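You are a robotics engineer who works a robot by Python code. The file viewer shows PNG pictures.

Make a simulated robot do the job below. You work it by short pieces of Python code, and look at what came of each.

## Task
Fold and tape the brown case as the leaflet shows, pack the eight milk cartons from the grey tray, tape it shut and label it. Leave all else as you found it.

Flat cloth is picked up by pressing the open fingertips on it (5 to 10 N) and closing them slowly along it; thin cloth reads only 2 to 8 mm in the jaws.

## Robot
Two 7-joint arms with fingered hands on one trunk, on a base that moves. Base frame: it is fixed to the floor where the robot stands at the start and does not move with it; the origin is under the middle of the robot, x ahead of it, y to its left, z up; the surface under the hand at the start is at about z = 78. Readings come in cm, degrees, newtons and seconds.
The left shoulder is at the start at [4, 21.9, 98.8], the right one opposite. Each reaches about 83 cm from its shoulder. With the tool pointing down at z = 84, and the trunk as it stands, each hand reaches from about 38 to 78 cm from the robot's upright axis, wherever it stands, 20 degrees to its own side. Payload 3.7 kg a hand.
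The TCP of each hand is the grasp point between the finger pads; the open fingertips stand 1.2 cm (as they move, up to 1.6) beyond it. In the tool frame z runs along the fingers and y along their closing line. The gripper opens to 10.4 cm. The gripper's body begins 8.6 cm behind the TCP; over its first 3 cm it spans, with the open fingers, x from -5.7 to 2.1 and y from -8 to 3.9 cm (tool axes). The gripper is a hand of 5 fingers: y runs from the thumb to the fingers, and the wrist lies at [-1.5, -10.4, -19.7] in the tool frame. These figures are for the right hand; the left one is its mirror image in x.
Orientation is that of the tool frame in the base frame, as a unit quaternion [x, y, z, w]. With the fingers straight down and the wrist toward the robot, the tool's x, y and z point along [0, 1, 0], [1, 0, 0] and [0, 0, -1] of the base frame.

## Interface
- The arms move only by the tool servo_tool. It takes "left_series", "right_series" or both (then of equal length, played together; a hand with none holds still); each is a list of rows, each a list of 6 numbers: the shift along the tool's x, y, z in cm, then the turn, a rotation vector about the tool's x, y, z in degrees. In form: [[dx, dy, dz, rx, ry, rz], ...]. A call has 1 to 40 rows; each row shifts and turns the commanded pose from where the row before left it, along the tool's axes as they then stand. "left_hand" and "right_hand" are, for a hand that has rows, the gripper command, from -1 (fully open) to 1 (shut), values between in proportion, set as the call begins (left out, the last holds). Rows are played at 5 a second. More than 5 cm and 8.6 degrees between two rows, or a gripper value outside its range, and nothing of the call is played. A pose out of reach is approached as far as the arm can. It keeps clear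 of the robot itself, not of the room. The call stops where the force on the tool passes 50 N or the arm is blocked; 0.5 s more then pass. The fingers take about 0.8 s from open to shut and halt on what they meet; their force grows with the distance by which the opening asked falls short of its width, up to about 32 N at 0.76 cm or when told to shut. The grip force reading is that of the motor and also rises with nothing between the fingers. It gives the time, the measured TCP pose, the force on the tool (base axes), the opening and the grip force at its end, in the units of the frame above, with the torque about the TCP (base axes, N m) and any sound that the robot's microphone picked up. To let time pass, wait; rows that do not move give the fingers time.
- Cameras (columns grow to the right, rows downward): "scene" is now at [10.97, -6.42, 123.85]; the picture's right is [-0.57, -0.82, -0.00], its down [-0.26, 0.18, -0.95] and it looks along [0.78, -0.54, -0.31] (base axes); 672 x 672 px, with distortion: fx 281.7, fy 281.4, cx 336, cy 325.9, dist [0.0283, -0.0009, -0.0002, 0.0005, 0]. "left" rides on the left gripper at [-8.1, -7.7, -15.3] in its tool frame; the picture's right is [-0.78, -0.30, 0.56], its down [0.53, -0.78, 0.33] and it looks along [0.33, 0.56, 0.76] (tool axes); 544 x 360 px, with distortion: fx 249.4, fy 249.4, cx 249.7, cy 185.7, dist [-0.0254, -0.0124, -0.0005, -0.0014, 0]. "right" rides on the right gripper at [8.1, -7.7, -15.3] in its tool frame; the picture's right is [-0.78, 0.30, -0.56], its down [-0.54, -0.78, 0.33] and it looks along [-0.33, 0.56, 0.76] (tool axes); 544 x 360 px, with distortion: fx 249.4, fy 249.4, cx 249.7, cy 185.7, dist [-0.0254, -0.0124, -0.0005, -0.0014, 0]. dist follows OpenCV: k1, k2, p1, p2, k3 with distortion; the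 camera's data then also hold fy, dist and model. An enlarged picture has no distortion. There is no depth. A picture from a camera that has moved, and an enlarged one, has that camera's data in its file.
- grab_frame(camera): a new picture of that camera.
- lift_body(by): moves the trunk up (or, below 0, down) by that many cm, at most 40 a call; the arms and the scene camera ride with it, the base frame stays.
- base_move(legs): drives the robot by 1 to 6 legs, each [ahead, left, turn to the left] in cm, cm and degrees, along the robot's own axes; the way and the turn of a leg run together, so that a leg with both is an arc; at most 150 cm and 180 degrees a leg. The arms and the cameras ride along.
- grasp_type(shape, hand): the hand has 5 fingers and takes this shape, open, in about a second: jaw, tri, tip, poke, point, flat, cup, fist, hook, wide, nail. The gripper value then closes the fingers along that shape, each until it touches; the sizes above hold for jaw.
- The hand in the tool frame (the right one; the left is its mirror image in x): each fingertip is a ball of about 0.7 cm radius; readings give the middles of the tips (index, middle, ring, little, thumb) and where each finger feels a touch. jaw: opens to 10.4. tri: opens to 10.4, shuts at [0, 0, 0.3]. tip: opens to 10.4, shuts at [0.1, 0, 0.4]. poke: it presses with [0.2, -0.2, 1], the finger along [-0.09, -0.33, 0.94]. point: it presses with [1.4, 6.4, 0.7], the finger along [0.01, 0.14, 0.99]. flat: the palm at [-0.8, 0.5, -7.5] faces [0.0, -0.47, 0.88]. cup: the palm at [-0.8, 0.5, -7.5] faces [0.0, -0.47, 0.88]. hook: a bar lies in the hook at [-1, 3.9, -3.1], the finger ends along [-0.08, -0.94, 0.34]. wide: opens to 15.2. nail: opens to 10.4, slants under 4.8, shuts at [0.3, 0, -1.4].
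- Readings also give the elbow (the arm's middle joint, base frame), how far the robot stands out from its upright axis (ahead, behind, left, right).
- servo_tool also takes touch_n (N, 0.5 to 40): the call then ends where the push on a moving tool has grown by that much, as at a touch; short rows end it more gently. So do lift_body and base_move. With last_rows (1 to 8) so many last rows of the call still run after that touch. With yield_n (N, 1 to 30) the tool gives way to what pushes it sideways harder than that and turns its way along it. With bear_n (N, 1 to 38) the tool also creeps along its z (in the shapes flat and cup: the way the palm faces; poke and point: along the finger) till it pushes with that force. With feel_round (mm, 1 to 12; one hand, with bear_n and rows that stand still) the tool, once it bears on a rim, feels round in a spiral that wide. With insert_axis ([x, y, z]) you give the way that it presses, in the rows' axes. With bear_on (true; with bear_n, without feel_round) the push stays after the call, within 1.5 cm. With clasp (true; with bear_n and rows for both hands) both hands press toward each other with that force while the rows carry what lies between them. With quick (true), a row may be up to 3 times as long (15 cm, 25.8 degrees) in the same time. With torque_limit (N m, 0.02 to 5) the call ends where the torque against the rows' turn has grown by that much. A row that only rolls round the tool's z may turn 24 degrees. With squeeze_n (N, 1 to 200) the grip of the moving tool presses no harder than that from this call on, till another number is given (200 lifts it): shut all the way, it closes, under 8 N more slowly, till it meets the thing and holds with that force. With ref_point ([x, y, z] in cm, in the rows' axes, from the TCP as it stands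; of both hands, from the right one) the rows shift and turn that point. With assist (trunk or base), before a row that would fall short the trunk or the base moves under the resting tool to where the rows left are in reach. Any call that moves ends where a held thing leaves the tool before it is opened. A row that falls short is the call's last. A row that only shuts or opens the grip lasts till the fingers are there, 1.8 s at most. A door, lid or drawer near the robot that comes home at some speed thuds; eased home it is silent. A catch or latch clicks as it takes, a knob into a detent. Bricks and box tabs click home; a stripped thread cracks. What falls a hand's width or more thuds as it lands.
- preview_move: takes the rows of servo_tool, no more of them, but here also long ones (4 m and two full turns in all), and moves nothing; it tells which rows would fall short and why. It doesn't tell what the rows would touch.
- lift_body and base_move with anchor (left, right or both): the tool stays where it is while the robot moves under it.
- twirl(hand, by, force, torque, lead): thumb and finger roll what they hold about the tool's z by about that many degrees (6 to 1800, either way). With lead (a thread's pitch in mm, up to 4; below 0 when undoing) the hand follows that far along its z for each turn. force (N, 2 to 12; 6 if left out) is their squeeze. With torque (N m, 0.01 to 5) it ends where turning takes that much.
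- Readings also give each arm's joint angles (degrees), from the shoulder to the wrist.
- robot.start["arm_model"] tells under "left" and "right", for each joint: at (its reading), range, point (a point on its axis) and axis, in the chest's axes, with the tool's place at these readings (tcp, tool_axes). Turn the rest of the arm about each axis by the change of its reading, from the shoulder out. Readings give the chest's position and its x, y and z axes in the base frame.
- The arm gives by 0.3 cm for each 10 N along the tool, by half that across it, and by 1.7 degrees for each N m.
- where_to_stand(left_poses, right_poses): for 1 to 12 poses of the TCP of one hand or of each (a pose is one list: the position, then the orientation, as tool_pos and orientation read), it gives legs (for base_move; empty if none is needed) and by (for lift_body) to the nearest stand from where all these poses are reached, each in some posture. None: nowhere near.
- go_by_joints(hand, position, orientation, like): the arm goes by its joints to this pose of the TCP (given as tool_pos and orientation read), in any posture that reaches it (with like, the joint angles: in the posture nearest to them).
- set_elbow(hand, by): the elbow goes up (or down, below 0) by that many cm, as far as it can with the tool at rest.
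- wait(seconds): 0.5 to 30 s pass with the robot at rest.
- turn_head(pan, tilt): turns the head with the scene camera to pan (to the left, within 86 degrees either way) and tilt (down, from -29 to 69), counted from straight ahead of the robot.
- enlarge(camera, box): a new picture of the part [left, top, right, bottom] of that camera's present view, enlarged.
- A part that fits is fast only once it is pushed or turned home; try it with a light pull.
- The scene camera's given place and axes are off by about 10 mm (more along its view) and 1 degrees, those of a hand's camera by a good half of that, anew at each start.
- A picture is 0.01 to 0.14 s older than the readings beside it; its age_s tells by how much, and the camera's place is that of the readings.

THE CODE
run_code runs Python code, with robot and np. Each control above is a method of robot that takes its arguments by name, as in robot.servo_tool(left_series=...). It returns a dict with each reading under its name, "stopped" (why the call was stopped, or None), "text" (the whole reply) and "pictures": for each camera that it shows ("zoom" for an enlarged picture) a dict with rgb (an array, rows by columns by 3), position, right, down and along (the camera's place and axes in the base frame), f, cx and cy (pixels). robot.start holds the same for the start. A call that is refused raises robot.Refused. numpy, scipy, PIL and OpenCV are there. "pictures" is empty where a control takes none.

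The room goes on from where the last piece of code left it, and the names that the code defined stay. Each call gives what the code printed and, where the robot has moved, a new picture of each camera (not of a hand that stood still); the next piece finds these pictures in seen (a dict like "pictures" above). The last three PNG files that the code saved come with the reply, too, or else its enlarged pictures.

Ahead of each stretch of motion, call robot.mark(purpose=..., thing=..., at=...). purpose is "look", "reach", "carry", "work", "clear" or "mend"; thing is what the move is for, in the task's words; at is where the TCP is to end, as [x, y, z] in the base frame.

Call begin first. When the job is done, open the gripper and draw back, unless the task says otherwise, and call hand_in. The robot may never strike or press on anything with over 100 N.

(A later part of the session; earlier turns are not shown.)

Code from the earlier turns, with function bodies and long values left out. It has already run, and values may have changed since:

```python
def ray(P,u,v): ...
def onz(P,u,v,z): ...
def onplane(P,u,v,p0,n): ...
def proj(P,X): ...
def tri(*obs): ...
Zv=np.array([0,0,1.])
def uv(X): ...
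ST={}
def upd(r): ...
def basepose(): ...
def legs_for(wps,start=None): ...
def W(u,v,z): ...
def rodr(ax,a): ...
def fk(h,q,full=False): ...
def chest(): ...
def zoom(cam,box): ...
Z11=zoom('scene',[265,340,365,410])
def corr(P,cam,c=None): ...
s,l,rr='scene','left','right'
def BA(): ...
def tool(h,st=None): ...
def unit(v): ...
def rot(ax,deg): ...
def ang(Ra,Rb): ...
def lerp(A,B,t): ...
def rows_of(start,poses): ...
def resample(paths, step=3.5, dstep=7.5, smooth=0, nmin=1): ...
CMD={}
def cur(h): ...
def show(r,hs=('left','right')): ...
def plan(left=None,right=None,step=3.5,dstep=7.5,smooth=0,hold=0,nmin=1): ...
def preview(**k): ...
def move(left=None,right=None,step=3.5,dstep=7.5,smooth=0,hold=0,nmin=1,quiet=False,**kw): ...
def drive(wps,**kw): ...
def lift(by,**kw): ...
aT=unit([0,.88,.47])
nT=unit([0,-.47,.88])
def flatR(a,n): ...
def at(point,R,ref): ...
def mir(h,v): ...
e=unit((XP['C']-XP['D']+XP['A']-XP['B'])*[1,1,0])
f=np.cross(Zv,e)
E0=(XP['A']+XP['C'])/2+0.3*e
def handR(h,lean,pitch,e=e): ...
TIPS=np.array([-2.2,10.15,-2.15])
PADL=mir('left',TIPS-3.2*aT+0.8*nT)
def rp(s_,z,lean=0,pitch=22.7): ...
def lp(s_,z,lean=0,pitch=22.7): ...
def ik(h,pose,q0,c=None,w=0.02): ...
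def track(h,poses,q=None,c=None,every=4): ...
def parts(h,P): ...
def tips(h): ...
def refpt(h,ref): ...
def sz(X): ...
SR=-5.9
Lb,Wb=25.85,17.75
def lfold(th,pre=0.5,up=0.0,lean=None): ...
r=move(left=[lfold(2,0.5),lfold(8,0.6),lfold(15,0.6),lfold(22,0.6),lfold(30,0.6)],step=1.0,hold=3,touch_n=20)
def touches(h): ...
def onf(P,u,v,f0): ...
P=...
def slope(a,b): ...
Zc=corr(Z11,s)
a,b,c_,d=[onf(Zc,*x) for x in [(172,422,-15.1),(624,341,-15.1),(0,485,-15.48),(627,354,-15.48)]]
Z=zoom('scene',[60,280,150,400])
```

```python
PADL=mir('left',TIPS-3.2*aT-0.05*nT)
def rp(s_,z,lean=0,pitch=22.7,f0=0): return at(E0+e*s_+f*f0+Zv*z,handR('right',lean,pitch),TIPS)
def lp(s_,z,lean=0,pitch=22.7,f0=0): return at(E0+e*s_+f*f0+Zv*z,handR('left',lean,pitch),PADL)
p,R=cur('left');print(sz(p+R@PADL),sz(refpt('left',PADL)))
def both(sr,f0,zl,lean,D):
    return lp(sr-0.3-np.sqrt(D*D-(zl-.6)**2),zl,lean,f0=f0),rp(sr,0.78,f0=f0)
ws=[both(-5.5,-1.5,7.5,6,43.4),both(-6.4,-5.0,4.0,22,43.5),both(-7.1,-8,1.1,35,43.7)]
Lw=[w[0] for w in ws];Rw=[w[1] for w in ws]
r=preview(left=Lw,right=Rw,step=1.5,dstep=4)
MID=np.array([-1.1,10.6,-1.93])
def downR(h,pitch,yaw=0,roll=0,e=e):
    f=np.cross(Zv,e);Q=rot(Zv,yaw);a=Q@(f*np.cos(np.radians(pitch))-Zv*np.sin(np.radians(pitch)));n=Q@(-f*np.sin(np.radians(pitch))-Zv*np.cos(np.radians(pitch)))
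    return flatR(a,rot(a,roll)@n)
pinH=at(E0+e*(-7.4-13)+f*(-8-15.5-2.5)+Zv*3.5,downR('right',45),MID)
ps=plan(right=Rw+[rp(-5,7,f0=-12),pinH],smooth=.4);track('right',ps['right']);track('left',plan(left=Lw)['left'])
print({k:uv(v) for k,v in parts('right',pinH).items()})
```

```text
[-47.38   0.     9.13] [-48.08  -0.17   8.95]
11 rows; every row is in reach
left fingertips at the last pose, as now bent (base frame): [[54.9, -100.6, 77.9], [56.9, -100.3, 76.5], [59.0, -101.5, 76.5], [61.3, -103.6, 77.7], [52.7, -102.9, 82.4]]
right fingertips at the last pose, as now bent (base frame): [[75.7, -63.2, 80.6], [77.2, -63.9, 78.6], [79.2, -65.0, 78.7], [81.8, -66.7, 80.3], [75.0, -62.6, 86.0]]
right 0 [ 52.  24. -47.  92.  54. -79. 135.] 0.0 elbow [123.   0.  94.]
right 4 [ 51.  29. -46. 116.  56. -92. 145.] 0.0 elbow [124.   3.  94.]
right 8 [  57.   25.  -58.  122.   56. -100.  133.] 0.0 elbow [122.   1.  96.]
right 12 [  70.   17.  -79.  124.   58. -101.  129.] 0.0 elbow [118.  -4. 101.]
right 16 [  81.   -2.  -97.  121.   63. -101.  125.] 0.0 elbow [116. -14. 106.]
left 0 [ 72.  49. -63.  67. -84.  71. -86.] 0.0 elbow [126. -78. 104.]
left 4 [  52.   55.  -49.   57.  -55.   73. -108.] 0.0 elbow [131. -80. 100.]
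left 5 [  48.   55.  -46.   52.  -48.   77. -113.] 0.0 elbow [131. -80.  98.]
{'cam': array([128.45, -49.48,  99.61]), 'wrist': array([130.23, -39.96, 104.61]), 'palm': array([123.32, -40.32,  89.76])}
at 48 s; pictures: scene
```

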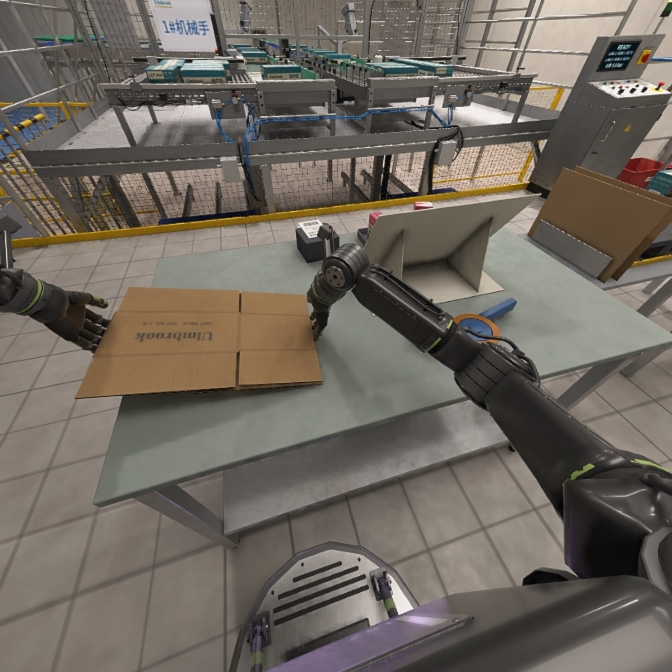

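```python
ws=[both(-5.5,-1.0,7.5,6,43.4),both(-6.4,-3.8,4.0,22,43.5),both(-7.1,-6.5,1.1,35,43.7)]
Lw=[w[0] for w in ws];Rw=[w[1] for w in ws]
def pinR(pitch,e=e):
    R=downR('right',pitch,e=e);n=R@nT;return rot(n,-22.7)@R
Rp=pinR(45);print(sz(E0+Rp@np.array([-1.1,10.6,-1.93]))-sz(E0+Rp@np.array([-3.25,9.72,-2.38])))
pinH=at(E0+e*(-7.4-12)+f*(-6.5-15.5-2.5)+Zv*3.0,Rp,TIPS)
print({k:uv(v) for k,v in parts('right',pinH).items()})
robot.mark(purpose='mend',thing='brown case: lay it down to part its layers',at=list(Rw[-1][0]))
r=move(left=Lw,right=Rw,step=1.3,dstep=4,smooth=.4)
Rw=[rp(-5.5,3.5,f0=-9),lerp(rp(-6,6,f0=-17),pinH,.5),pinH]
preview(right=Rw,smooth=.5)
```

```text
[-2.36  0.07 -0.05]
{'cam': array([128.65, -40.32, 100.38]), 'wrist': array([127.62, -29.68, 102.51]), 'palm': array([121.45, -35.95,  88.7 ])}
stopped: None t 50.3
left uv [ 94.22 -67.09  87.09] F [-0.02 -5.73 -0.6 ] T [-0.38  0.04  0.11] gap 9.6 grip 0.1 q [50.9, 52.3, -46.6, 47.6, -50.1, 78.3, -114.1]
right uv [ 97.08 -32.11  87.27] F [-0.74  5.71  2.6 ] T [ 0.68  0.13 -0.05] gap 9.57 grip 0.0 q [49.2, 24.6, -46.8, 100.7, 51.4, -81.6, 140.5]
  | left_touch: [[-1.17, 8.1, -3.07], -, -, -, -]
  | right_touch: [-, [-1.13, 10.63, -1.27], [-3.37, 9.79, -1.72], -, -]
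  | left joints allow a turn about the tool's z of: [60.0, -20.0]
  | right joints allow a turn about the tool's z of: [70.0, -360.0]
   left 11 rows; off target [-0.   -0.31 -0.15] 1.1
   right 11 rows; off target [-0.11 -0.03  0.32] 0.41
14 rows; every row is in reach
right fingertips at the last pose, as now bent (base frame): [[87.2, -86.2, 82.8], [86.9, -84.2, 81.3], [88.1, -82.1, 81.2], [90.5, -79.9, 82.1], [90.2, -88.6, 86.6]]
at 50 s; pictures: scene, right, left
```

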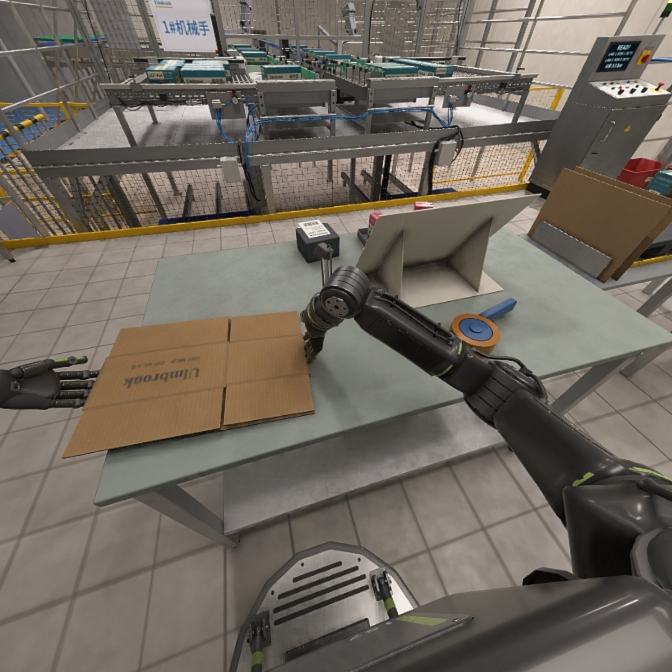

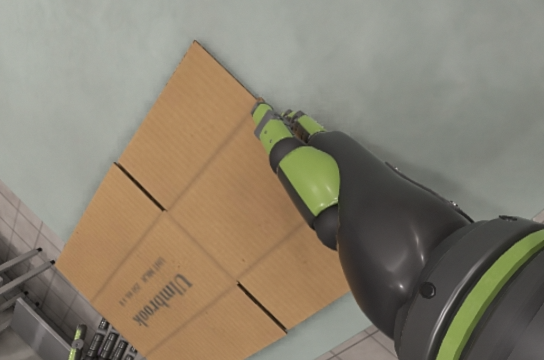

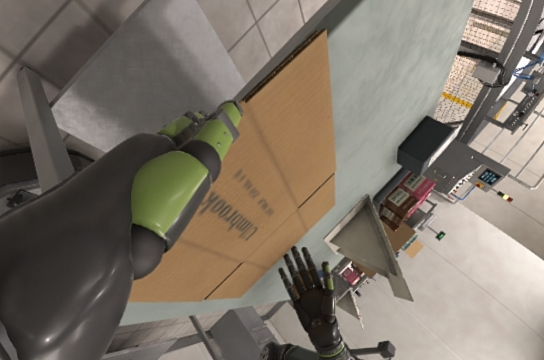

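```python
robot.mark(purpose='reach',thing='brown case: flap of the lower layer',at=list(pinH[0]))
r=move(right=[rp(-5.2,1.6,f0=-6.7)]+Rw,smooth=.5)
show(r,['left'])
Z=zoom('scene',[200,380,320,470]);Zs=Z
Zr=zoom('right',[170,40,350,160])
```

```text
stopped: None t 54.4
right uv [124.52 -38.53  82.21] F [-0.68 -0.2  -0.4 ] T [ 0.02 -0.   -0.03] gap 9.57 grip 0.1 q [57.6, 20.2, -81.8, 134.1, 40.7, -91.6, 92.8]
  | right joints allow a turn about the tool's z of: [80.0, -250.0]
   right 15 rows; off target [ 0.13 -0.5   0.15] 1.66
stopped: None t 54.4
left uv [ 94.29 -66.71  87.13] F [-0.05 -0.13 -0.5 ] T [ 0.   -0.01 -0.01] gap 0.0 grip 0.1 q [50.8, 51.8, -46.5, 47.1, -49.7, 78.8, -114.3]
  | right joints allow a turn about the tool's z of: [80.0, -250.0]
at 54 s; pictures: scene, right, left, 064_zoom.png, 065_zoom.png
```

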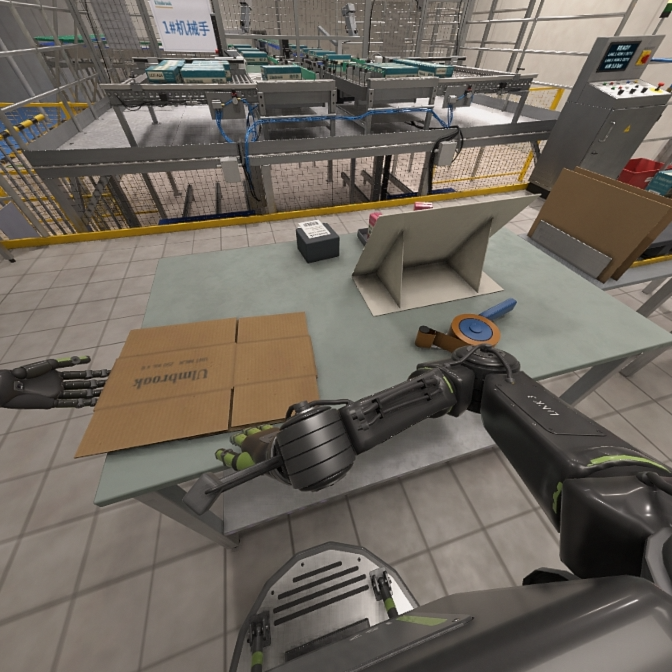

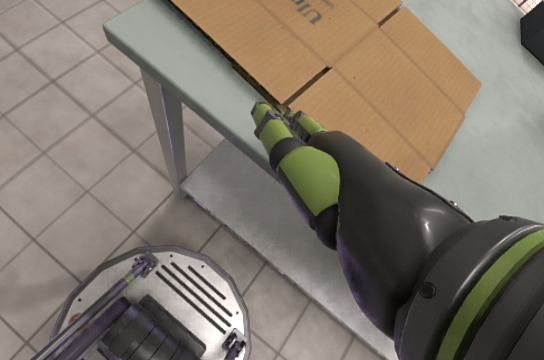

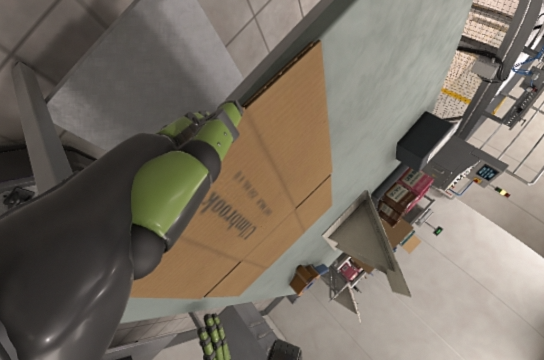

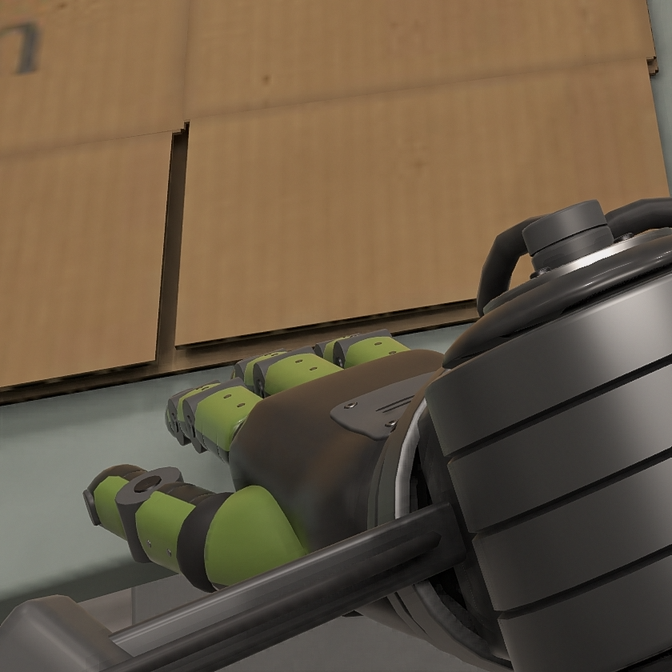

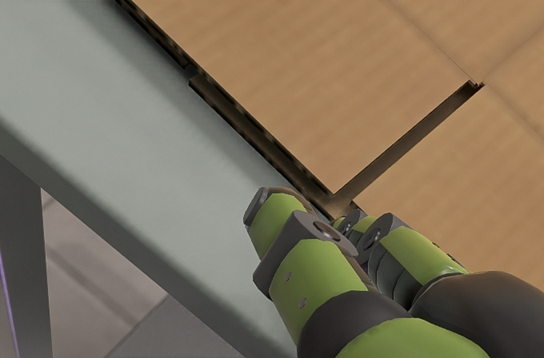

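```python
S6=corr(seen['scene'],s);R6=corr(seen['right'],rr);L6=corr(seen['left'],l)
Zs_=corr(Zs,s);Zr_=corr(Zr,rr)
for n,(u,v,z) in dict(botedgeL=(0,402,78.36),botedgeR=(478,318,78.36),topL=(176,346,79.4),topR=(476,299,78.95),majR=(156,359,79.4),bodyR=(655,57,78.72)).items(): print(n,sz(onz(Zs_,u,v,z)))
print('right cam',sz(onz(Zr_,191,80,78.36)),sz(onz(Zr_,318,200,78.36)),sz(onz(Zr_,334,194,79.4)))
print('corners',sz(onz(S6,75.5,456,79.4)),sz(onz(S6,130,330,79.4)),sz(onz(S6,304.5,312,78.72)),sz(onz(L6,319,41,79.4)))
print(np.array([sz(t) for t in tips('right')]));print(np.array([sz(t) for t in tips('left')]),sz(refpt('left',PADL)))
Z=zoom('scene',[60,330,160,430])
```

```text
botedgeL [-30.23 -22.     0.36]
botedgeR [-14.25 -22.45   0.36]
topL [-24.25 -21.8    1.4 ]
topR [-14.21 -22.04   0.95]
majR [-24.89 -22.12   1.4 ]
bodyR [ -6.34 -13.24   0.72]
right cam [-32.27 -22.13   0.36] [-25.4  -22.23   0.36] [-24.93 -22.36   1.4 ]
corners [-50.13 -21.16   1.4 ] [-49.56   9.54   1.4 ] [-6.16  7.85  0.72] [-49.49   9.43   1.4 ]
[[-22.85 -25.99   4.66]
 [-21.2  -24.67   3.13]
 [-18.73 -24.69   3.26]
 [-15.66 -25.9    3.89]
 [-23.6  -29.72   8.55]]
[[-50.4   -2.44   0.15]
 [-49.37  -4.02  -1.37]
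 [-49.3   -6.4   -1.37]
 [-50.28  -9.54  -0.29]
 [-53.56  -1.54   4.53]] [-51.04  -6.57   1.  ]
at 54 s; pictures: 067_zoom.png
```

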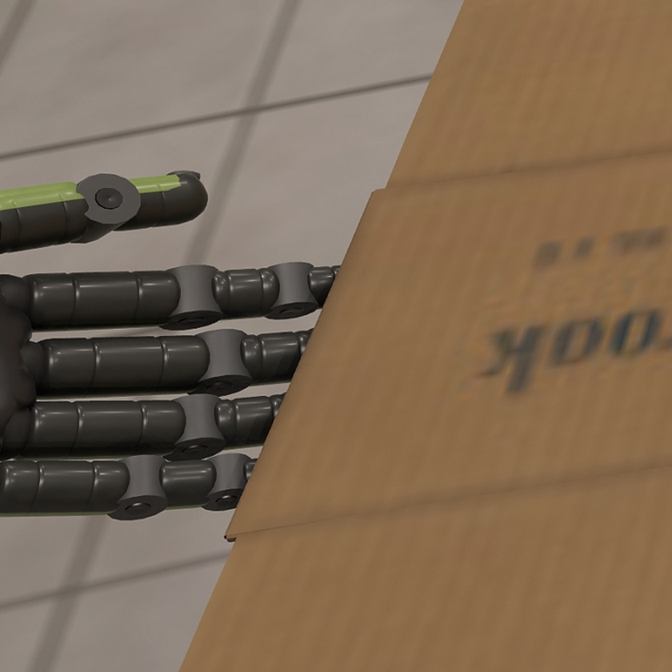

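```python
e2=rot(Zv,-1.4)@e
Rp=pinR(48,e2)
def pin(s_,f0,z): return at(E0+e*s_+f*f0+Zv*z,Rp,TIPS)
robot.mark(purpose='work',thing='brown case: hold the lower layer down',at=list(pin(-20.8,-22.5,1.0)[0]))
r=move(right=[pin(-20.8,-23.6,1.35),pin(-20.8,-22.5,1.22)],step=0.8,dstep=2,smooth=.3)
print(np.array([sz(t) for t in tips('right')]))
r=move(right=[pin(-20.8,-22.5,0.2)],step=0.2,touch_n=6)
print(np.array([sz(t) for t in tips('right')]));print([None if t is None else sz(t) for t in touches('right')])
Zr=zoom('right',[240,60,360,150])
```

```text
stopped: None t 55.9
right uv [122.42 -40.11  81.19] F [-0.96  0.66 -1.  ] T [0.03 0.01 0.04] gap 9.57 grip 0.0 q [56.9, 18.5, -80.3, 126.5, 43.4, -87.9, 90.2]
  | right joints allow a turn about the tool's z of: [90.0, -240.0]
   right 5 rows; off target [ 0.15 -0.53  0.36] 1.94
[[-24.29 -23.86   3.11]
 [-22.62 -22.67   1.5 ]
 [-20.15 -22.75   1.61]
 [-17.27 -23.99   2.32]
 [-25.11 -27.33   7.22]]
stopped: None t 57.6
right uv [122.42 -40.24  80.2 ] F [1.57 0.17 3.8 ] T [ 0.02  0.36 -0.07] gap 9.57 grip 0.0 q [55.9, 18.8, -81.3, 126.1, 41.2, -86.8, 89.8]
  | right_touch: [-, [-1.23, 11.07, -1.65], [-3.56, 10.38, -2.29], -, -]
  | right joints allow a turn about the tool's z of: [90.0, -240.0]
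   right 6 rows; off target [ 0.15 -0.66  0.39] 1.95
[[-24.44 -23.88   2.25]
 [-22.93 -22.65   0.83]
 [-20.44 -22.7    0.79]
 [-17.33 -24.08   1.46]
 [-25.26 -27.41   6.31]]
[None, array([-22.87, -22.26,   0.33]), array([-20.36, -22.09,   0.37]), None, None]
at 58 s; pictures: scene, right, 070_zoom.png
```

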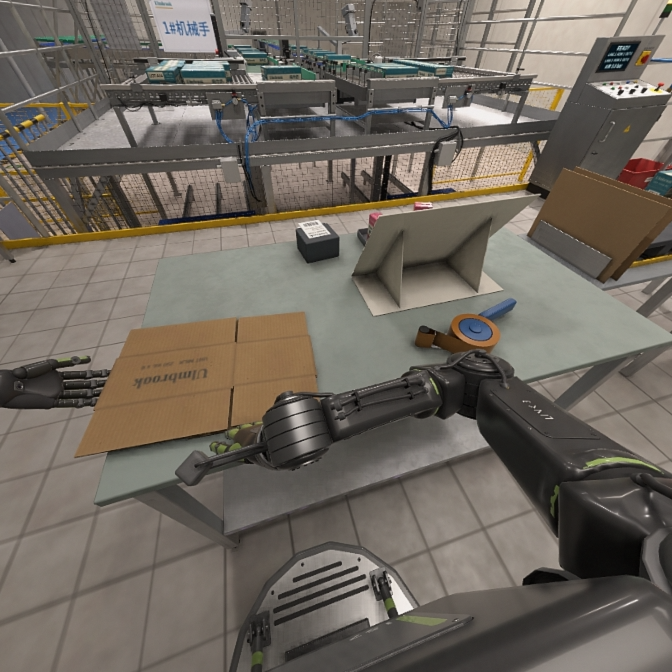

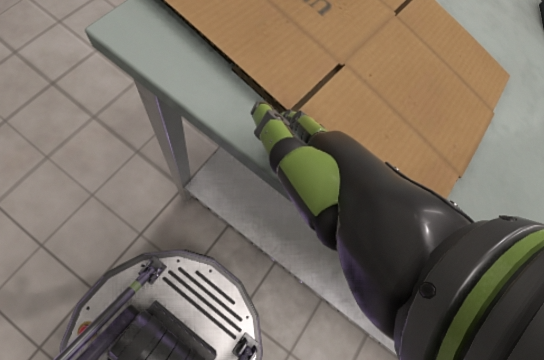

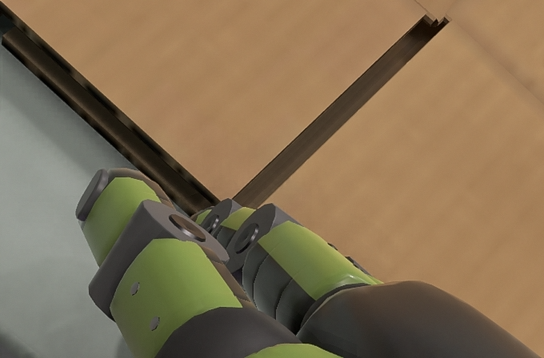

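```python
import re
def free(h):
    return np.linalg.norm(ST[h+'_wrist_force'])<2.0 and not LAST.get(h+'_touch') and h not in HOLD
HOLD=set();LAST=r
def upd(r):
    global LAST
    LAST=r;ST.update({k:v for k,v in r.items() if k not in('pictures','text')}); return r
def move(left=None,right=None,step=3.5,dstep=7.5,smooth=0,hold=0,nmin=1,quiet=False,**kw):
    ps=plan(left,right,step,dstep,smooth,hold,nmin);n=len(next(iter(ps.values())))
    for i in range(0,n,40):
        st={h:cur(h) for h in ps}
        r=upd(robot.servo_tool(**{h+'_series':rows_of(st[h],ps[h][i:i+40]) for h in ps},**kw))
        for h in ps:
            seg=[st[h]]+ps[h][i:i+40]
            if 'bear_n' in kw or 'yield_n' in kw: CMD.pop(h,None)
            elif r['stopped']:
                p=tool(h)[0];best=None
                for a,b in zip(seg[:-1],seg[1:]):
                    d=b[0]-a[0];t=np.clip((p-a[0])@d/max(d@d,1e-9),0,1);Q=lerp(a,b,t);c=np.linalg.norm(Q[0]-p)+0.05*ang(Q[1],tool(h)[1])
                    if best is None or c<best[0]: best=(c,Q)
                CMD[h]=best[1]
            else: CMD[h]=seg[-1]
        if r['stopped']: break
    if not quiet:
        show(r,list(ps))
        for h in ps: print('  ',h,n,'rows; off target',uv(tool(h)[0]-ps[h][-1][0]),round(ang(tool(h)[1],ps[h][-1][1]),2))
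    for h in('left','right'):
        if free(h): CMD.pop(h,None)
    return r
def rel(h,d): p,R=cur(h);return (p+np.array(d,float),R)
def touches(h):
    p,R=tool(h);return [None if t is None else p+R@np.array(t) for t in LAST.get(h+'_touch',[])]
def ptouch(h,fn=None):
    fn=fn or sz;print(h,'tips',np.array([fn(t) for t in tips(h)]).round(2).tolist());print('   touch',[None if t is None else fn(t).round(2).tolist() for t in touches(h)])
r=move(right=[rel('right',Zv*0.55),rel('right',Zv*0.55+f*0.33)],step=0.3,quiet=True);ptouch('right')
r=move(right=[rel('right',-Zv*1.6)],step=0.2,touch_n=8);ptouch('right')
```

```text
right tips [[-24.36, -23.42, 2.69], [-22.65, -22.2, 1.18], [-20.26, -22.31, 1.15], [-17.31, -23.48, 1.87], [-25.2, -26.9, 6.79]]
   touch [None, [-22.48, -21.54, 1.02], None, None, None]
stopped: stopped in row 7 (right hand): the force on the tool changed by as much as was asked; the commanded pose now lies on the row's line, as far along as the tool got t 60.4
right uv [121.82 -40.23  80.14] F [-0.52  0.42  0.7 ] T [-0.03  0.15 -0.02] gap 9.57 grip 0.0 q [55.9, 18.6, -81.3, 125.5, 40.8, -87.0, 89.4]
  | right_touch: [-, [-1.39, 11.23, -1.71], [-3.77, 10.45, -2.31], -, -]
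  | right joints allow a turn about the tool's z of: [90.0, -240.0]
  | stopped in row 7 (right hand): the force on the tool changed by as much as was asked; the commanded pose now lies on the row's line, as far along as the tool got
   right 8 rows; off target [-0.12 -0.66  1.38] 1.92
right tips [[-24.4, -23.26, 2.27], [-22.66, -21.96, 0.87], [-20.3, -22.03, 0.77], [-17.25, -23.32, 1.58], [-25.27, -26.83, 6.28]]
   touch [None, [-22.7, -21.42, 0.34], [-20.13, -21.35, 0.36], None, None]
at 60 s; pictures: scene, right
```

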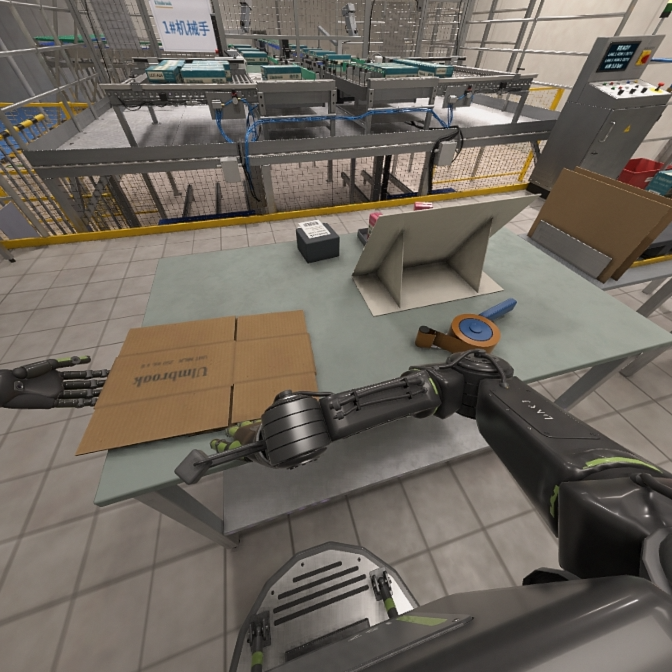

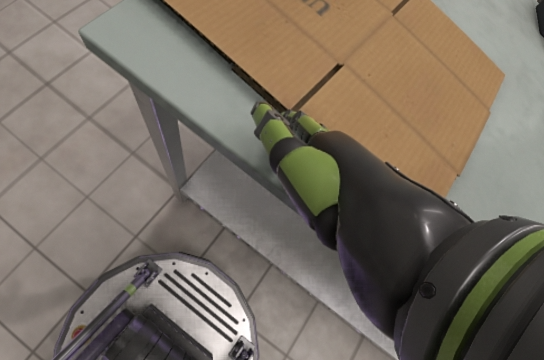

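```python
HS=-32.35
def lwall(th,lean,rho=17.65,f0=-6.3):
    t=np.radians(th);return lp(HS-rho*np.cos(t),0.3+rho*np.sin(t),lean,f0=f0)
r=move(right=[rel('right',-Zv*0.35)],step=0.35,hold=2);ptouch('right')
if r['right_mean force'][2]>3:
    robot.mark(purpose='work',thing='brown case: open it into a tube',at=list(lwall(20,30)[0]))
    r=move(left=[lwall(2.5,35),lwall(8,35),lwall(14,33),lwall(20,30)],step=1.0,hold=2,touch_n=12);ptouch('right');ptouch('left');show(r,['right'])
```

```text
stopped: None t 61.5
right uv [121.97 -40.14  79.81] F [2.18 2.21 7.9 ] T [ 0.07  0.88 -0.2 ] gap 9.57 grip 0.1 q [55.6, 18.7, -81.6, 125.6, 39.9, -86.8, 89.4]
  | left_mean force: [-0.09, -0.23, -0.52]
  | left_touch: [[-1.14, 9.12, -2.22], -, -, -, -]
  | right_mean force: [2.76, 0.67, 7.79]
  | right_touch: [-, [-1.34, 11.39, -1.86], [-3.65, 10.55, -2.39], -, -]
  | right joints allow a turn about the tool's z of: [90.0, -240.0]
   right 3 rows; off target [ 0.03 -0.57  0.02] 2.34
right tips [[-24.32, -23.41, 2.01], [-22.71, -22.1, 0.58], [-20.25, -21.98, 0.65], [-17.17, -23.46, 1.29], [-25.16, -27.0, 6.01]]
   touch [None, [-22.7, -21.37, 0.2], [-20.18, -21.39, 0.18], None, None]
stopped: None t 64.9
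left uv [ 94.05 -63.91  92.05] F [-0.06 -1.79 -1.5 ] T [-0.14  0.   -0.01] gap 9.63 grip 0.0 q [54.0, 57.0, -47.8, 62.6, -54.3, 73.2, -102.0]
  | left_mean force: [-1.53, -1.92, -0.87]
  | left_touch: [[-1.22, 8.41, -2.92], -, -, [5.26, 5.87, -4.39], -]
  | right_mean force: [0.46, 1.53, 7.74]
  | right_touch: [-, [-1.34, 11.04, -1.51], [-3.69, 10.41, -2.34], -, -]
  | left joints allow a turn about the tool's z of: [70.0, -40.0]
   left 9 rows; off target [-0.12  0.   -0.17] 0.35
right tips [[-24.28, -23.21, 2.36], [-22.63, -22.24, 0.7], [-20.19, -22.05, 0.9], [-17.26, -23.32, 1.72], [-25.13, -26.82, 6.33]]
   touch [None, [-22.61, -21.6, 0.31], [-20.07, -21.33, 0.51], None, None]
left tips [[-48.32, -2.0, 5.35], [-47.49, -3.59, 3.67], [-47.43, -5.97, 3.66], [-48.24, -9.13, 4.89], [-51.13, -1.11, 9.93]]
   touch [[-48.84, -2.48, 6.39], None, None, [-49.05, -9.59, 6.48], None]
stopped: None t 64.9
right uv [121.78 -40.11  80.11] F [-1.04  1.06  8.  ] T [ 0.06  0.9  -0.14] gap 9.57 grip 0.1 q [55.8, 18.8, -81.5, 125.6, 39.9, -86.9, 89.3]
  | left_mean force: [-1.53, -1.92, -0.87]
  | left_touch: [[-1.22, 8.41, -2.92], -, -, [5.26, 5.87, -4.39], -]
  | right_mean force: [0.46, 1.53, 7.74]
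  | right_touch: [-, [-1.34, 11.04, -1.51], [-3.69, 10.41, -2.34], -, -]
  | left joints allow a turn about the tool's z of: [70.0, -40.0]
at 65 s; pictures: scene, left
```

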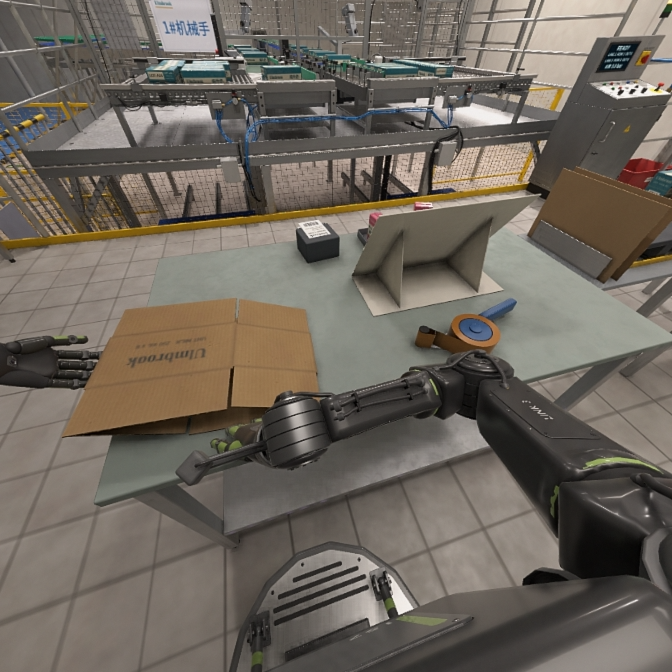

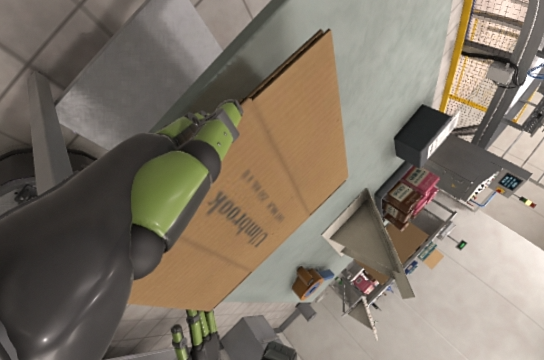

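```python
Z=zoom('scene',[50,280,340,480]);Zc=corr(Z,s)
Zr=zoom('right',[120,0,544,280])
```

```text
at 65 s; pictures: 078_zoom.png, 079_zoom.png
```

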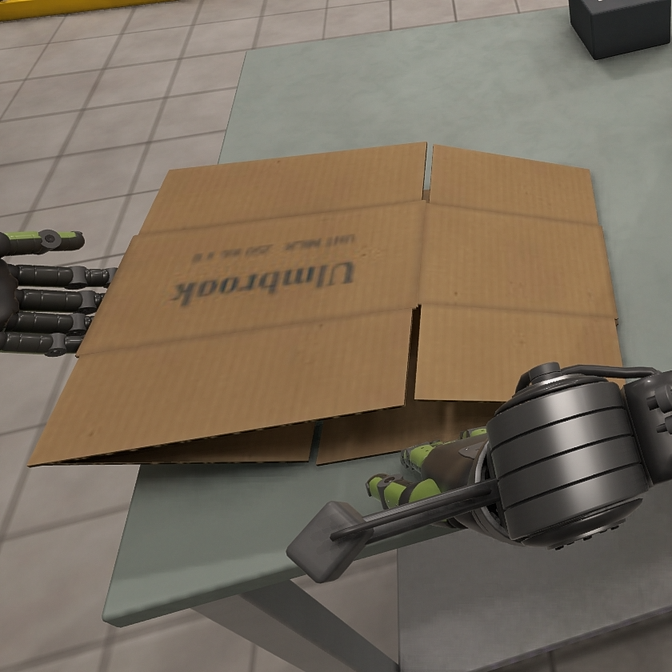

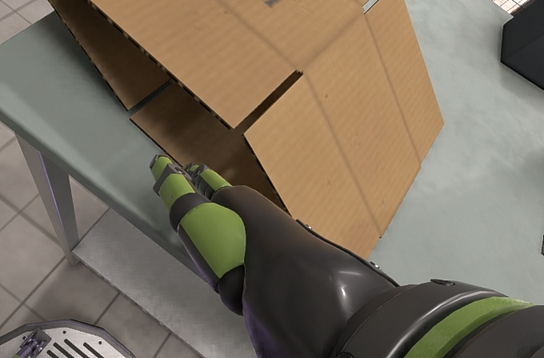

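```python
robot.mark(purpose='work',thing='brown case: open it into a tube',at=list(lwall(55,12)[0]))
r=move(left=[lwall(30,25,17.7),lwall(42,19,17.75),lwall(55,12,17.8)],step=1.5,hold=4,touch_n=12);ptouch('right');ptouch('left')
print(uv(r['left_mean force']),uv(r['right_mean force']))
Z=zoom('scene',[50,240,370,480]);Zc=corr(Z,s)
```

```text
stopped: None t 70.6
left uv [ 94.54 -55.29  99.22] F [-1.08 -0.28 -0.6 ] T [-0.06  0.1  -0.1 ] gap 0.0 grip 0.0 q [69.5, 57.2, -55.0, 85.6, -76.3, 72.2, -72.9]
  | left_mean force: [-1.38, -1.28, -0.78]
  | left_touch: [-, -, -, [5.39, 6.17, -4.27], -]
  | right_mean force: [0.48, 1.32, 7.79]
  | right_touch: [-, [-1.51, 11.4, -1.83], [-3.68, 10.53, -2.34], -, -]
  | left joints allow a turn about the tool's z of: [80.0, -70.0]
   left 12 rows; off target [-0.06 -0.03 -0.17] 0.3
right tips [[-24.29, -23.13, 2.26], [-22.62, -21.87, 0.73], [-20.26, -21.95, 0.68], [-17.24, -23.3, 1.54], [-25.14, -26.74, 6.24]]
   touch [None, [-22.52, -21.05, 0.37], [-20.13, -21.14, 0.4], None, None]
left tips [[-42.28, -2.09, 13.69], [-41.98, -3.67, 11.89], [-41.93, -6.05, 11.87], [-42.32, -9.21, 13.3], [-43.5, -1.17, 18.96]]
   touch [None, None, None, [-42.56, -9.65, 14.71], None]
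[-0.72 -1.74 -0.78] [-0.11  1.4   7.79]
at 71 s; pictures: scene, left, 081_zoom.png
```

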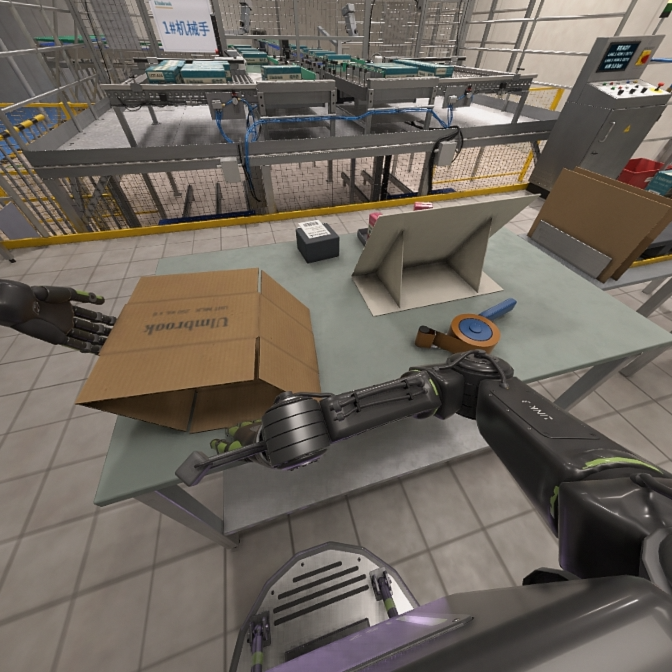

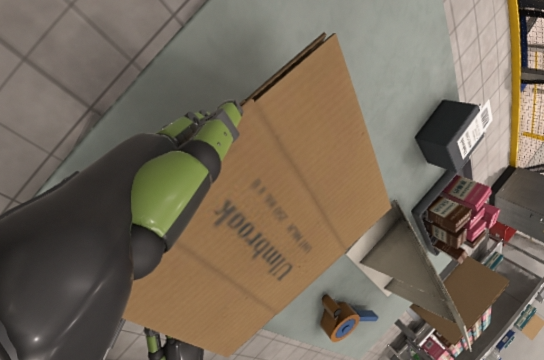

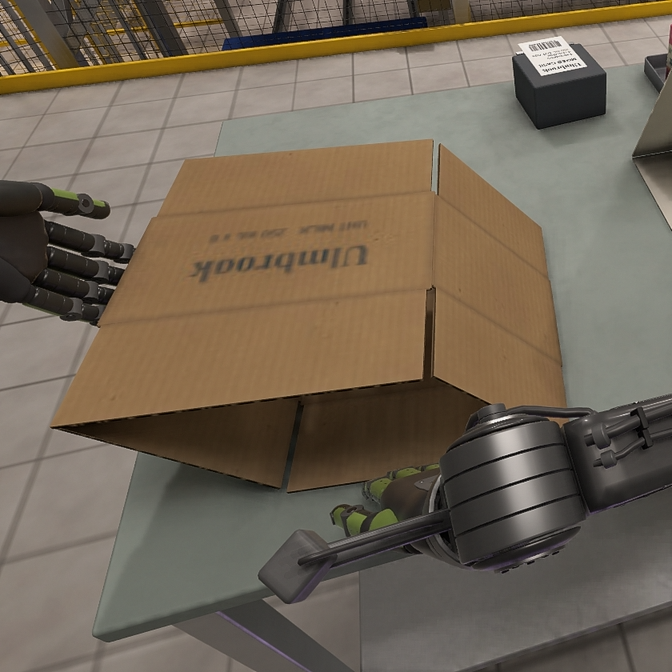

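```python
a=sz(onz(Zc,288,491,78.36));b=sz(onz(Zc,375,484,78.36));print(a,b)
c1=sz(onz(Zc,567,400,78.4));c2=sz(onz(Zc,542,227,78.7));print(c1,c2,np.degrees(np.arctan2(c2[0]-c1[0],c2[1]-c1[1])))
print(sz(onz(Zc,52,427,78+15)),sz(onz(Zc,186,160,78+15)))
Lw=[lwall(70,4,17.8,-6.0),lwall(85,-8,17.8,-5.8),lwall(98,-18,17.8,-5.8),lwall(111,-29,17.8,-5.8)]
r=preview(left=Lw,step=1.5)
```

```text
[-32.11 -20.71   0.36] [-24.56 -21.71   0.36]
[ -6.06 -16.87   0.4 ] [-4.59  8.87  0.7 ] 3.2606038460080824
[-42.78 -20.28  15.  ] [-41.35  11.38  15.  ]
14 rows; every row is in reach
left fingertips at the last pose, as now bent (base frame): [[63.9, -78.2, 93.9], [64.9, -79.8, 92.3], [67.1, -80.9, 92.3], [70.1, -81.7, 93.6], [64.3, -75.6, 98.7]]
at 71 s; pictures: scene
```

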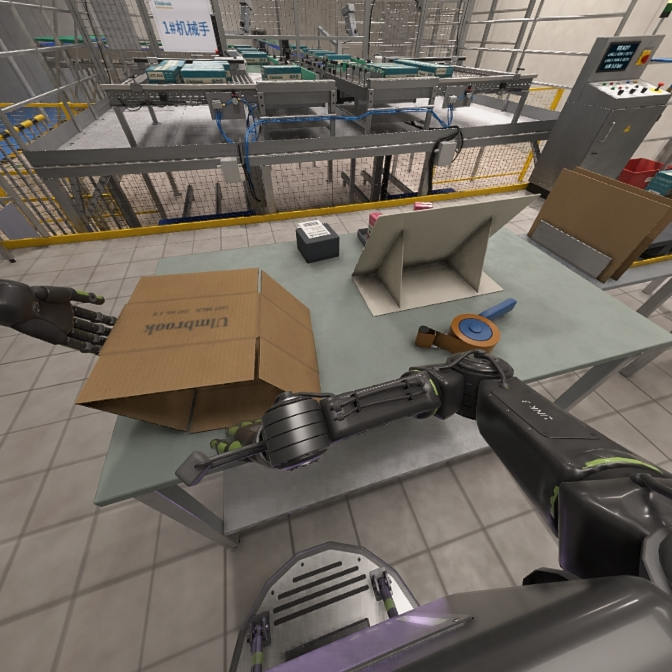

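```python
Lw=[lwall(70,2,17.6,-6.0),lwall(85,-10,17.5,-5.8),lwall(98,-20,17.5,-5.8),lwall(111,-30,17.5,-5.8)]
robot.mark(purpose='work',thing='brown case: fold the tube past square',at=list(Lw[-1][0]))
r=move(left=Lw,step=1.5,hold=3,touch_n=8);ptouch('right');ptouch('left')
print(uv(r['left_mean force']),uv(r['right_mean force']))
Z=zoom('scene',[90,220,410,500]);Zc=corr(Z,s)
Zr=zoom('right',[120,0,544,280])
```

```text
stopped: None t 80.5
left uv [ 95.11 -35.97  95.65] F [ 0.71 -1.55  0.8 ] T [-0.13 -0.03 -0.03] gap 9.6 grip 0.0 q [89.7, 21.7, -79.3, 88.9, -110.7, 94.0, -38.8]
  | left_mean force: [-0.54, -1.13, 0.65]
  | left_touch: [-, -, -, [5.53, 7.24, -3.18], -]
  | right_mean force: [-1.24, 1.34, 7.73]
  | right_touch: [-, -, [-3.67, 10.43, -2.37], -, -]
  | left joints allow a turn about the tool's z of: [110.0, -230.0]
   left 17 rows; off target [ 0.04 -0.13 -0.15] 0.28
right tips [[-24.34, -23.18, 2.23], [-22.66, -21.86, 0.86], [-20.21, -22.03, 0.6], [-17.32, -23.33, 1.49], [-25.17, -26.79, 6.21]]
   touch [None, None, [-20.15, -21.26, 0.41], None, None]
left tips [[-26.68, -1.72, 15.56], [-27.65, -3.29, 14.0], [-27.62, -5.67, 13.94], [-26.94, -8.84, 15.25], [-24.06, -0.81, 20.29]]
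   touch [None, None, None, [-26.48, -8.85, 15.02], None]
[-0.02 -1.25  0.65] [-1.69  0.7   7.73]
at 80 s; pictures: scene, left, 086_zoom.png, 087_zoom.png
```

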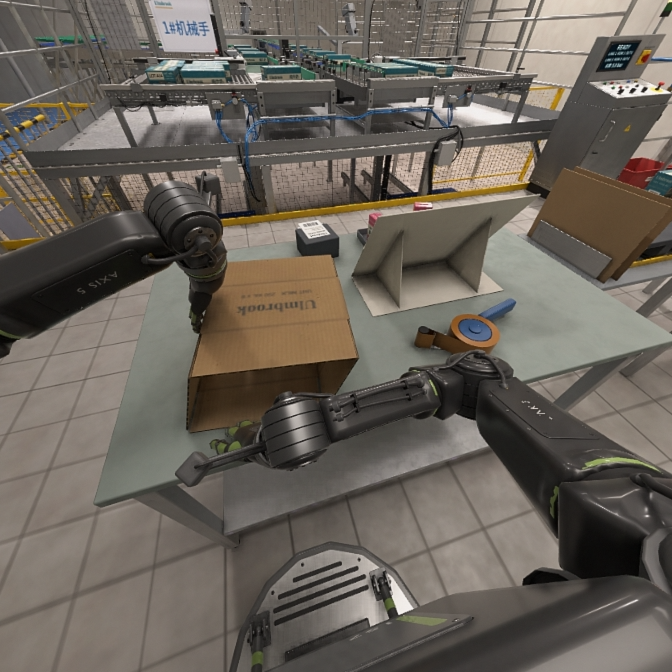

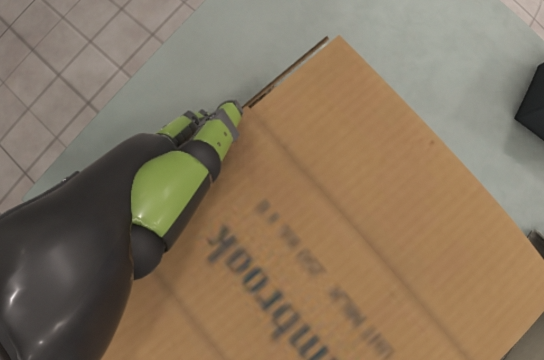

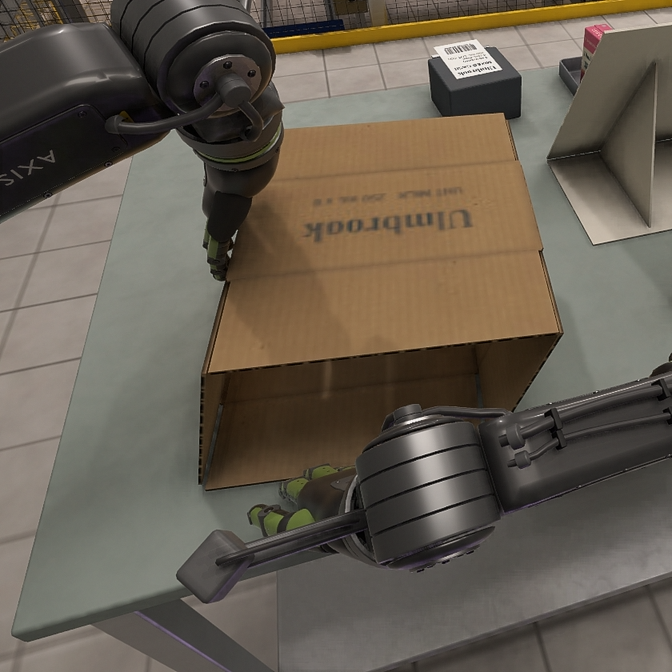

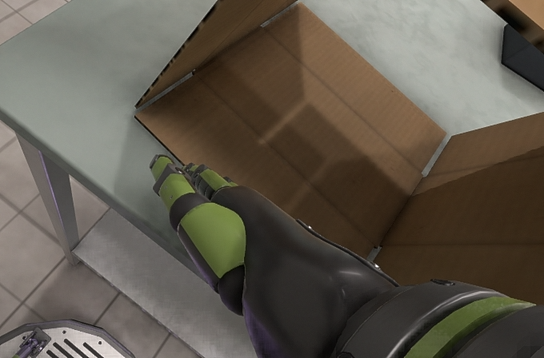

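```python
Zover=Zc
robot.mark(purpose='clear',thing='brown case',at=list(lp(-36,15,0,f0=-5.5)[0]))
r=move(left=[lwall(98,-18,17.6,-5.8),lp(-32.5,17,-6,f0=-5.6),lp(-36,15,0,15,f0=-5.5)],step=2,smooth=.4);ptouch('left')
Z=zoom('scene',[90,220,410,500]);Zc=corr(Z,s)
Zr=zoom('right',[120,0,544,280]);Zrc=corr(Zr,rr)
```

```text
stopped: None t 82.5
left uv [ 93.54 -47.63  98.01] F [-0.82 -0.37  0.5 ] T [ 0.01 -0.04  0.04] gap 9.6 grip 0.0 q [78.9, 43.7, -63.3, 83.6, -87.5, 81.5, -58.7]
  | right_touch: [-, -, [-3.64, 10.49, -2.29], -, -]
  | left joints allow a turn about the tool's z of: [90.0, -70.0]
   left 7 rows; off target [ 0.05 -0.22 -0.14] 0.39
left tips [[-36.09, -1.58, 13.22], [-36.15, -3.38, 11.62], [-36.1, -5.75, 11.89], [-36.21, -8.62, 13.64], [-36.23, 0.04, 18.46]]
   touch []
at 83 s; pictures: scene, left, 090_zoom.png, 091_zoom.png
```

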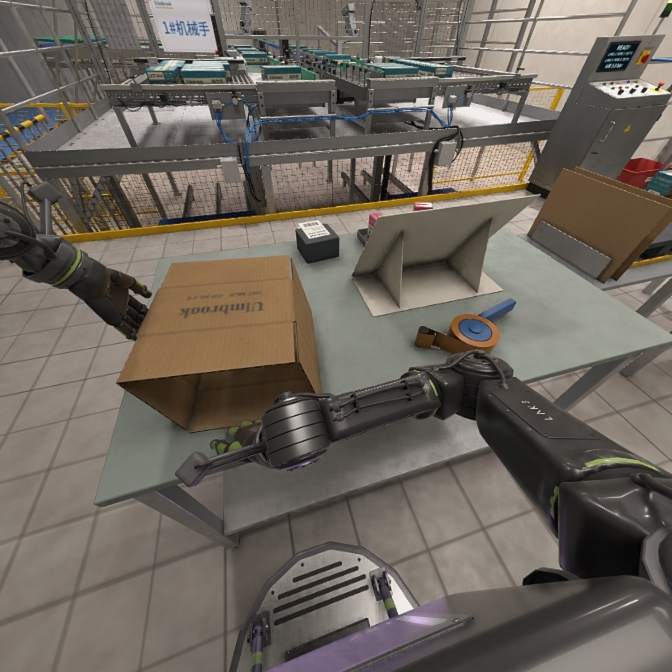

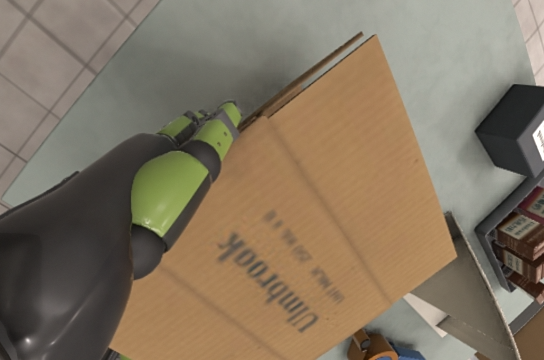

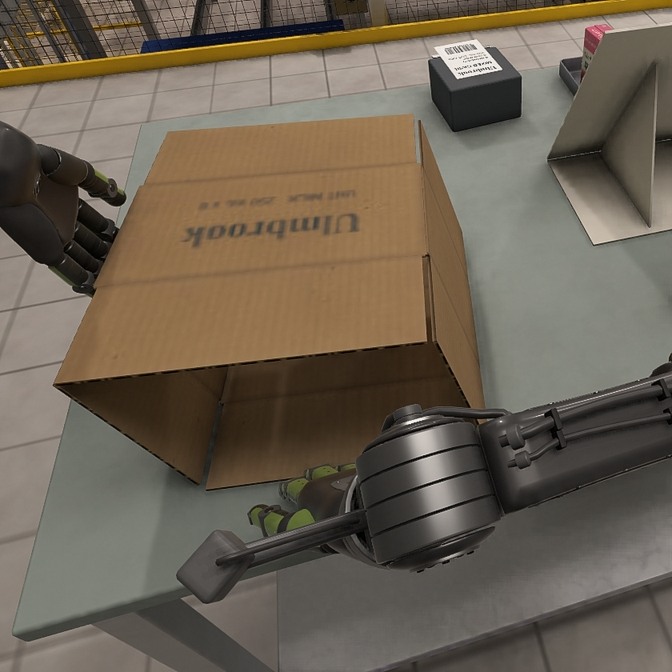

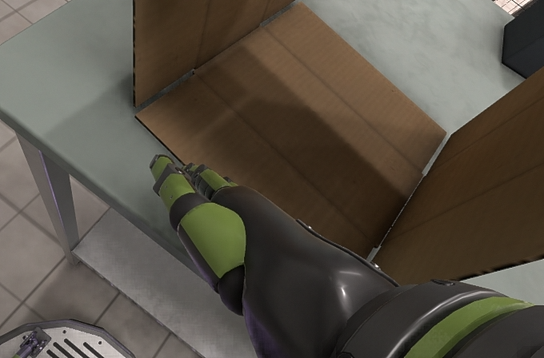

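```python
Ln=corr(seen['left'],l)
print('top far L',sz(tri((Zc,167,132),(Ln,376,35))[0]),'top far R',sz(tri((Zc,414,115),(Ln,456,257))[0]))
bl=sz(tri((Zc,206,488),(Zrc,136,116))[0]);print('bottom near L',bl)
print('bottom far L',sz(onz(Zrc,303,3,78.36)),'bottom far R',sz(onz(Zrc,446,132,78.36)),sz(onz(Zrc,136,116,78.36)))
for nm,P,pp in(('now',Zc,[(54,383),(167,132),(414,115),(427,341)]),('over',Zover,[(208,372),(504,114),(558,331)])):
    for zt in((17.9,) if nm=='now' else (16.9,)):
        print(nm,[sz(onz(P,*p,78+zt)) for p in pp])
```

```text
top far L [-33.59  10.52  18.49] top far R [-8.31  8.61 18.37]
bottom near L [-32.86 -19.32  -1.6 ]
bottom far L [-29.44  10.29   0.36] bottom far R [-4.67  8.58  0.36] [-31.84 -20.84   0.36]
now [array([-36.2 , -19.81,  17.9 ]), array([-34.  ,  11.34,  17.9 ]), array([-8.3 ,  9.31, 17.9 ]), array([-10.54, -21.68,  17.9 ])]
over [array([-26.32, -20.32,  16.9 ]), array([ 1.75,  9.04, 16.9 ]), array([ -0.52, -22.09,  16.9 ])]
at 83 s; pictures: none, as the robot has not moved
```

```python
e3=rot(Zv,-4.2)@e;H3=E0+e*(-31.1)+f*(-5.6)
def lw3(th,lean,rho=17.5,pitch=22.7):
    t=np.radians(th);return at(H3-e3*rho*np.cos(t)+Zv*(0.3+rho*np.sin(t)),handR('left',lean,pitch,e3),PADL)
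Lw=[lw3(78,-3,17.4),lw3(92,-14),lw3(106,-26),lw3(120,-38)]
robot.mark(purpose='work',thing='brown case: fold the tube past square',at=list(Lw[-1][0]))
r=move(left=Lw,step=1.8,smooth=.3);ptouch('left');ptouch('right')
Zo=corr(robot.enlarge(camera='scene',box=[90,220,410,500])['pictures']['zoom'],s)
robot.mark(purpose='clear',thing='brown case',at=list(lw3(80,0,15,10)[0]))
r=move(left=[lw3(104,-22),lw3(88,-6,17),lw3(79,0,14,12)],step=2,smooth=.4);ptouch('left')
Z=zoom('scene',[90,220,410,500]);Zc=corr(Z,s)
Zr=zoom('right',[120,0,544,280]);Zrc=corr(Zr,rr)
```

```text
stopped: None t 85.2
left uv [ 96.21 -32.16  93.44] F [-0.24 -1.65 -0.6 ] T [-0.    0.03  0.05] gap 9.6 grip 0.0 q [90.5, 12.6, -84.0, 84.8, -113.7, 97.3, -39.4]
  | left_touch: [[-1.22, 9.43, -1.85], -, -, -, -]
  | right_touch: [-, -, [-3.67, 10.54, -2.3], -, -]
  | left joints allow a turn about the tool's z of: [110.0, -230.0]
   left 11 rows; off target [-0.11 -0.03  0.01] 0.49
left tips [[-22.73, -2.02, 14.62], [-24.02, -3.52, 13.23], [-24.17, -5.9, 13.18], [-23.55, -8.98, 14.46], [-19.41, -1.31, 18.92]]
   touch [[-22.34, -1.97, 14.19], None, None, None, None]
right tips [[-24.33, -23.22, 2.21], [-22.66, -21.91, 0.69], [-20.32, -21.92, 0.68], [-17.23, -23.45, 1.51], [-25.16, -26.83, 6.19]]
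   touch [None, None, [-20.21, -21.22, 0.29], None, None]
stopped: None t 87.4
left uv [ 93.75 -45.14  97.06] F [-0.48  0.33  0.3 ] T [ 0.01 -0.02 -0.02] gap 9.6 grip 0.0 q [79.5, 38.8, -64.3, 79.0, -86.1, 84.3, -61.3]
  | right_touch: [-, -, [-3.69, 10.4, -2.26], -, -]
  | left joints allow a turn about the tool's z of: [90.0, -60.0]
   left 8 rows; off target [ 0.01 -0.03 -0.08] 0.27
left tips [[-33.4, -1.61, 12.11], [-33.59, -3.49, 10.61], [-33.71, -5.84, 11.02], [-34.05, -8.52, 13.08], [-33.39, 0.31, 17.24]]
   touch []
at 87 s; pictures: scene, left, 094_zoom.png, 096_zoom.png, 097_zoom.png
```

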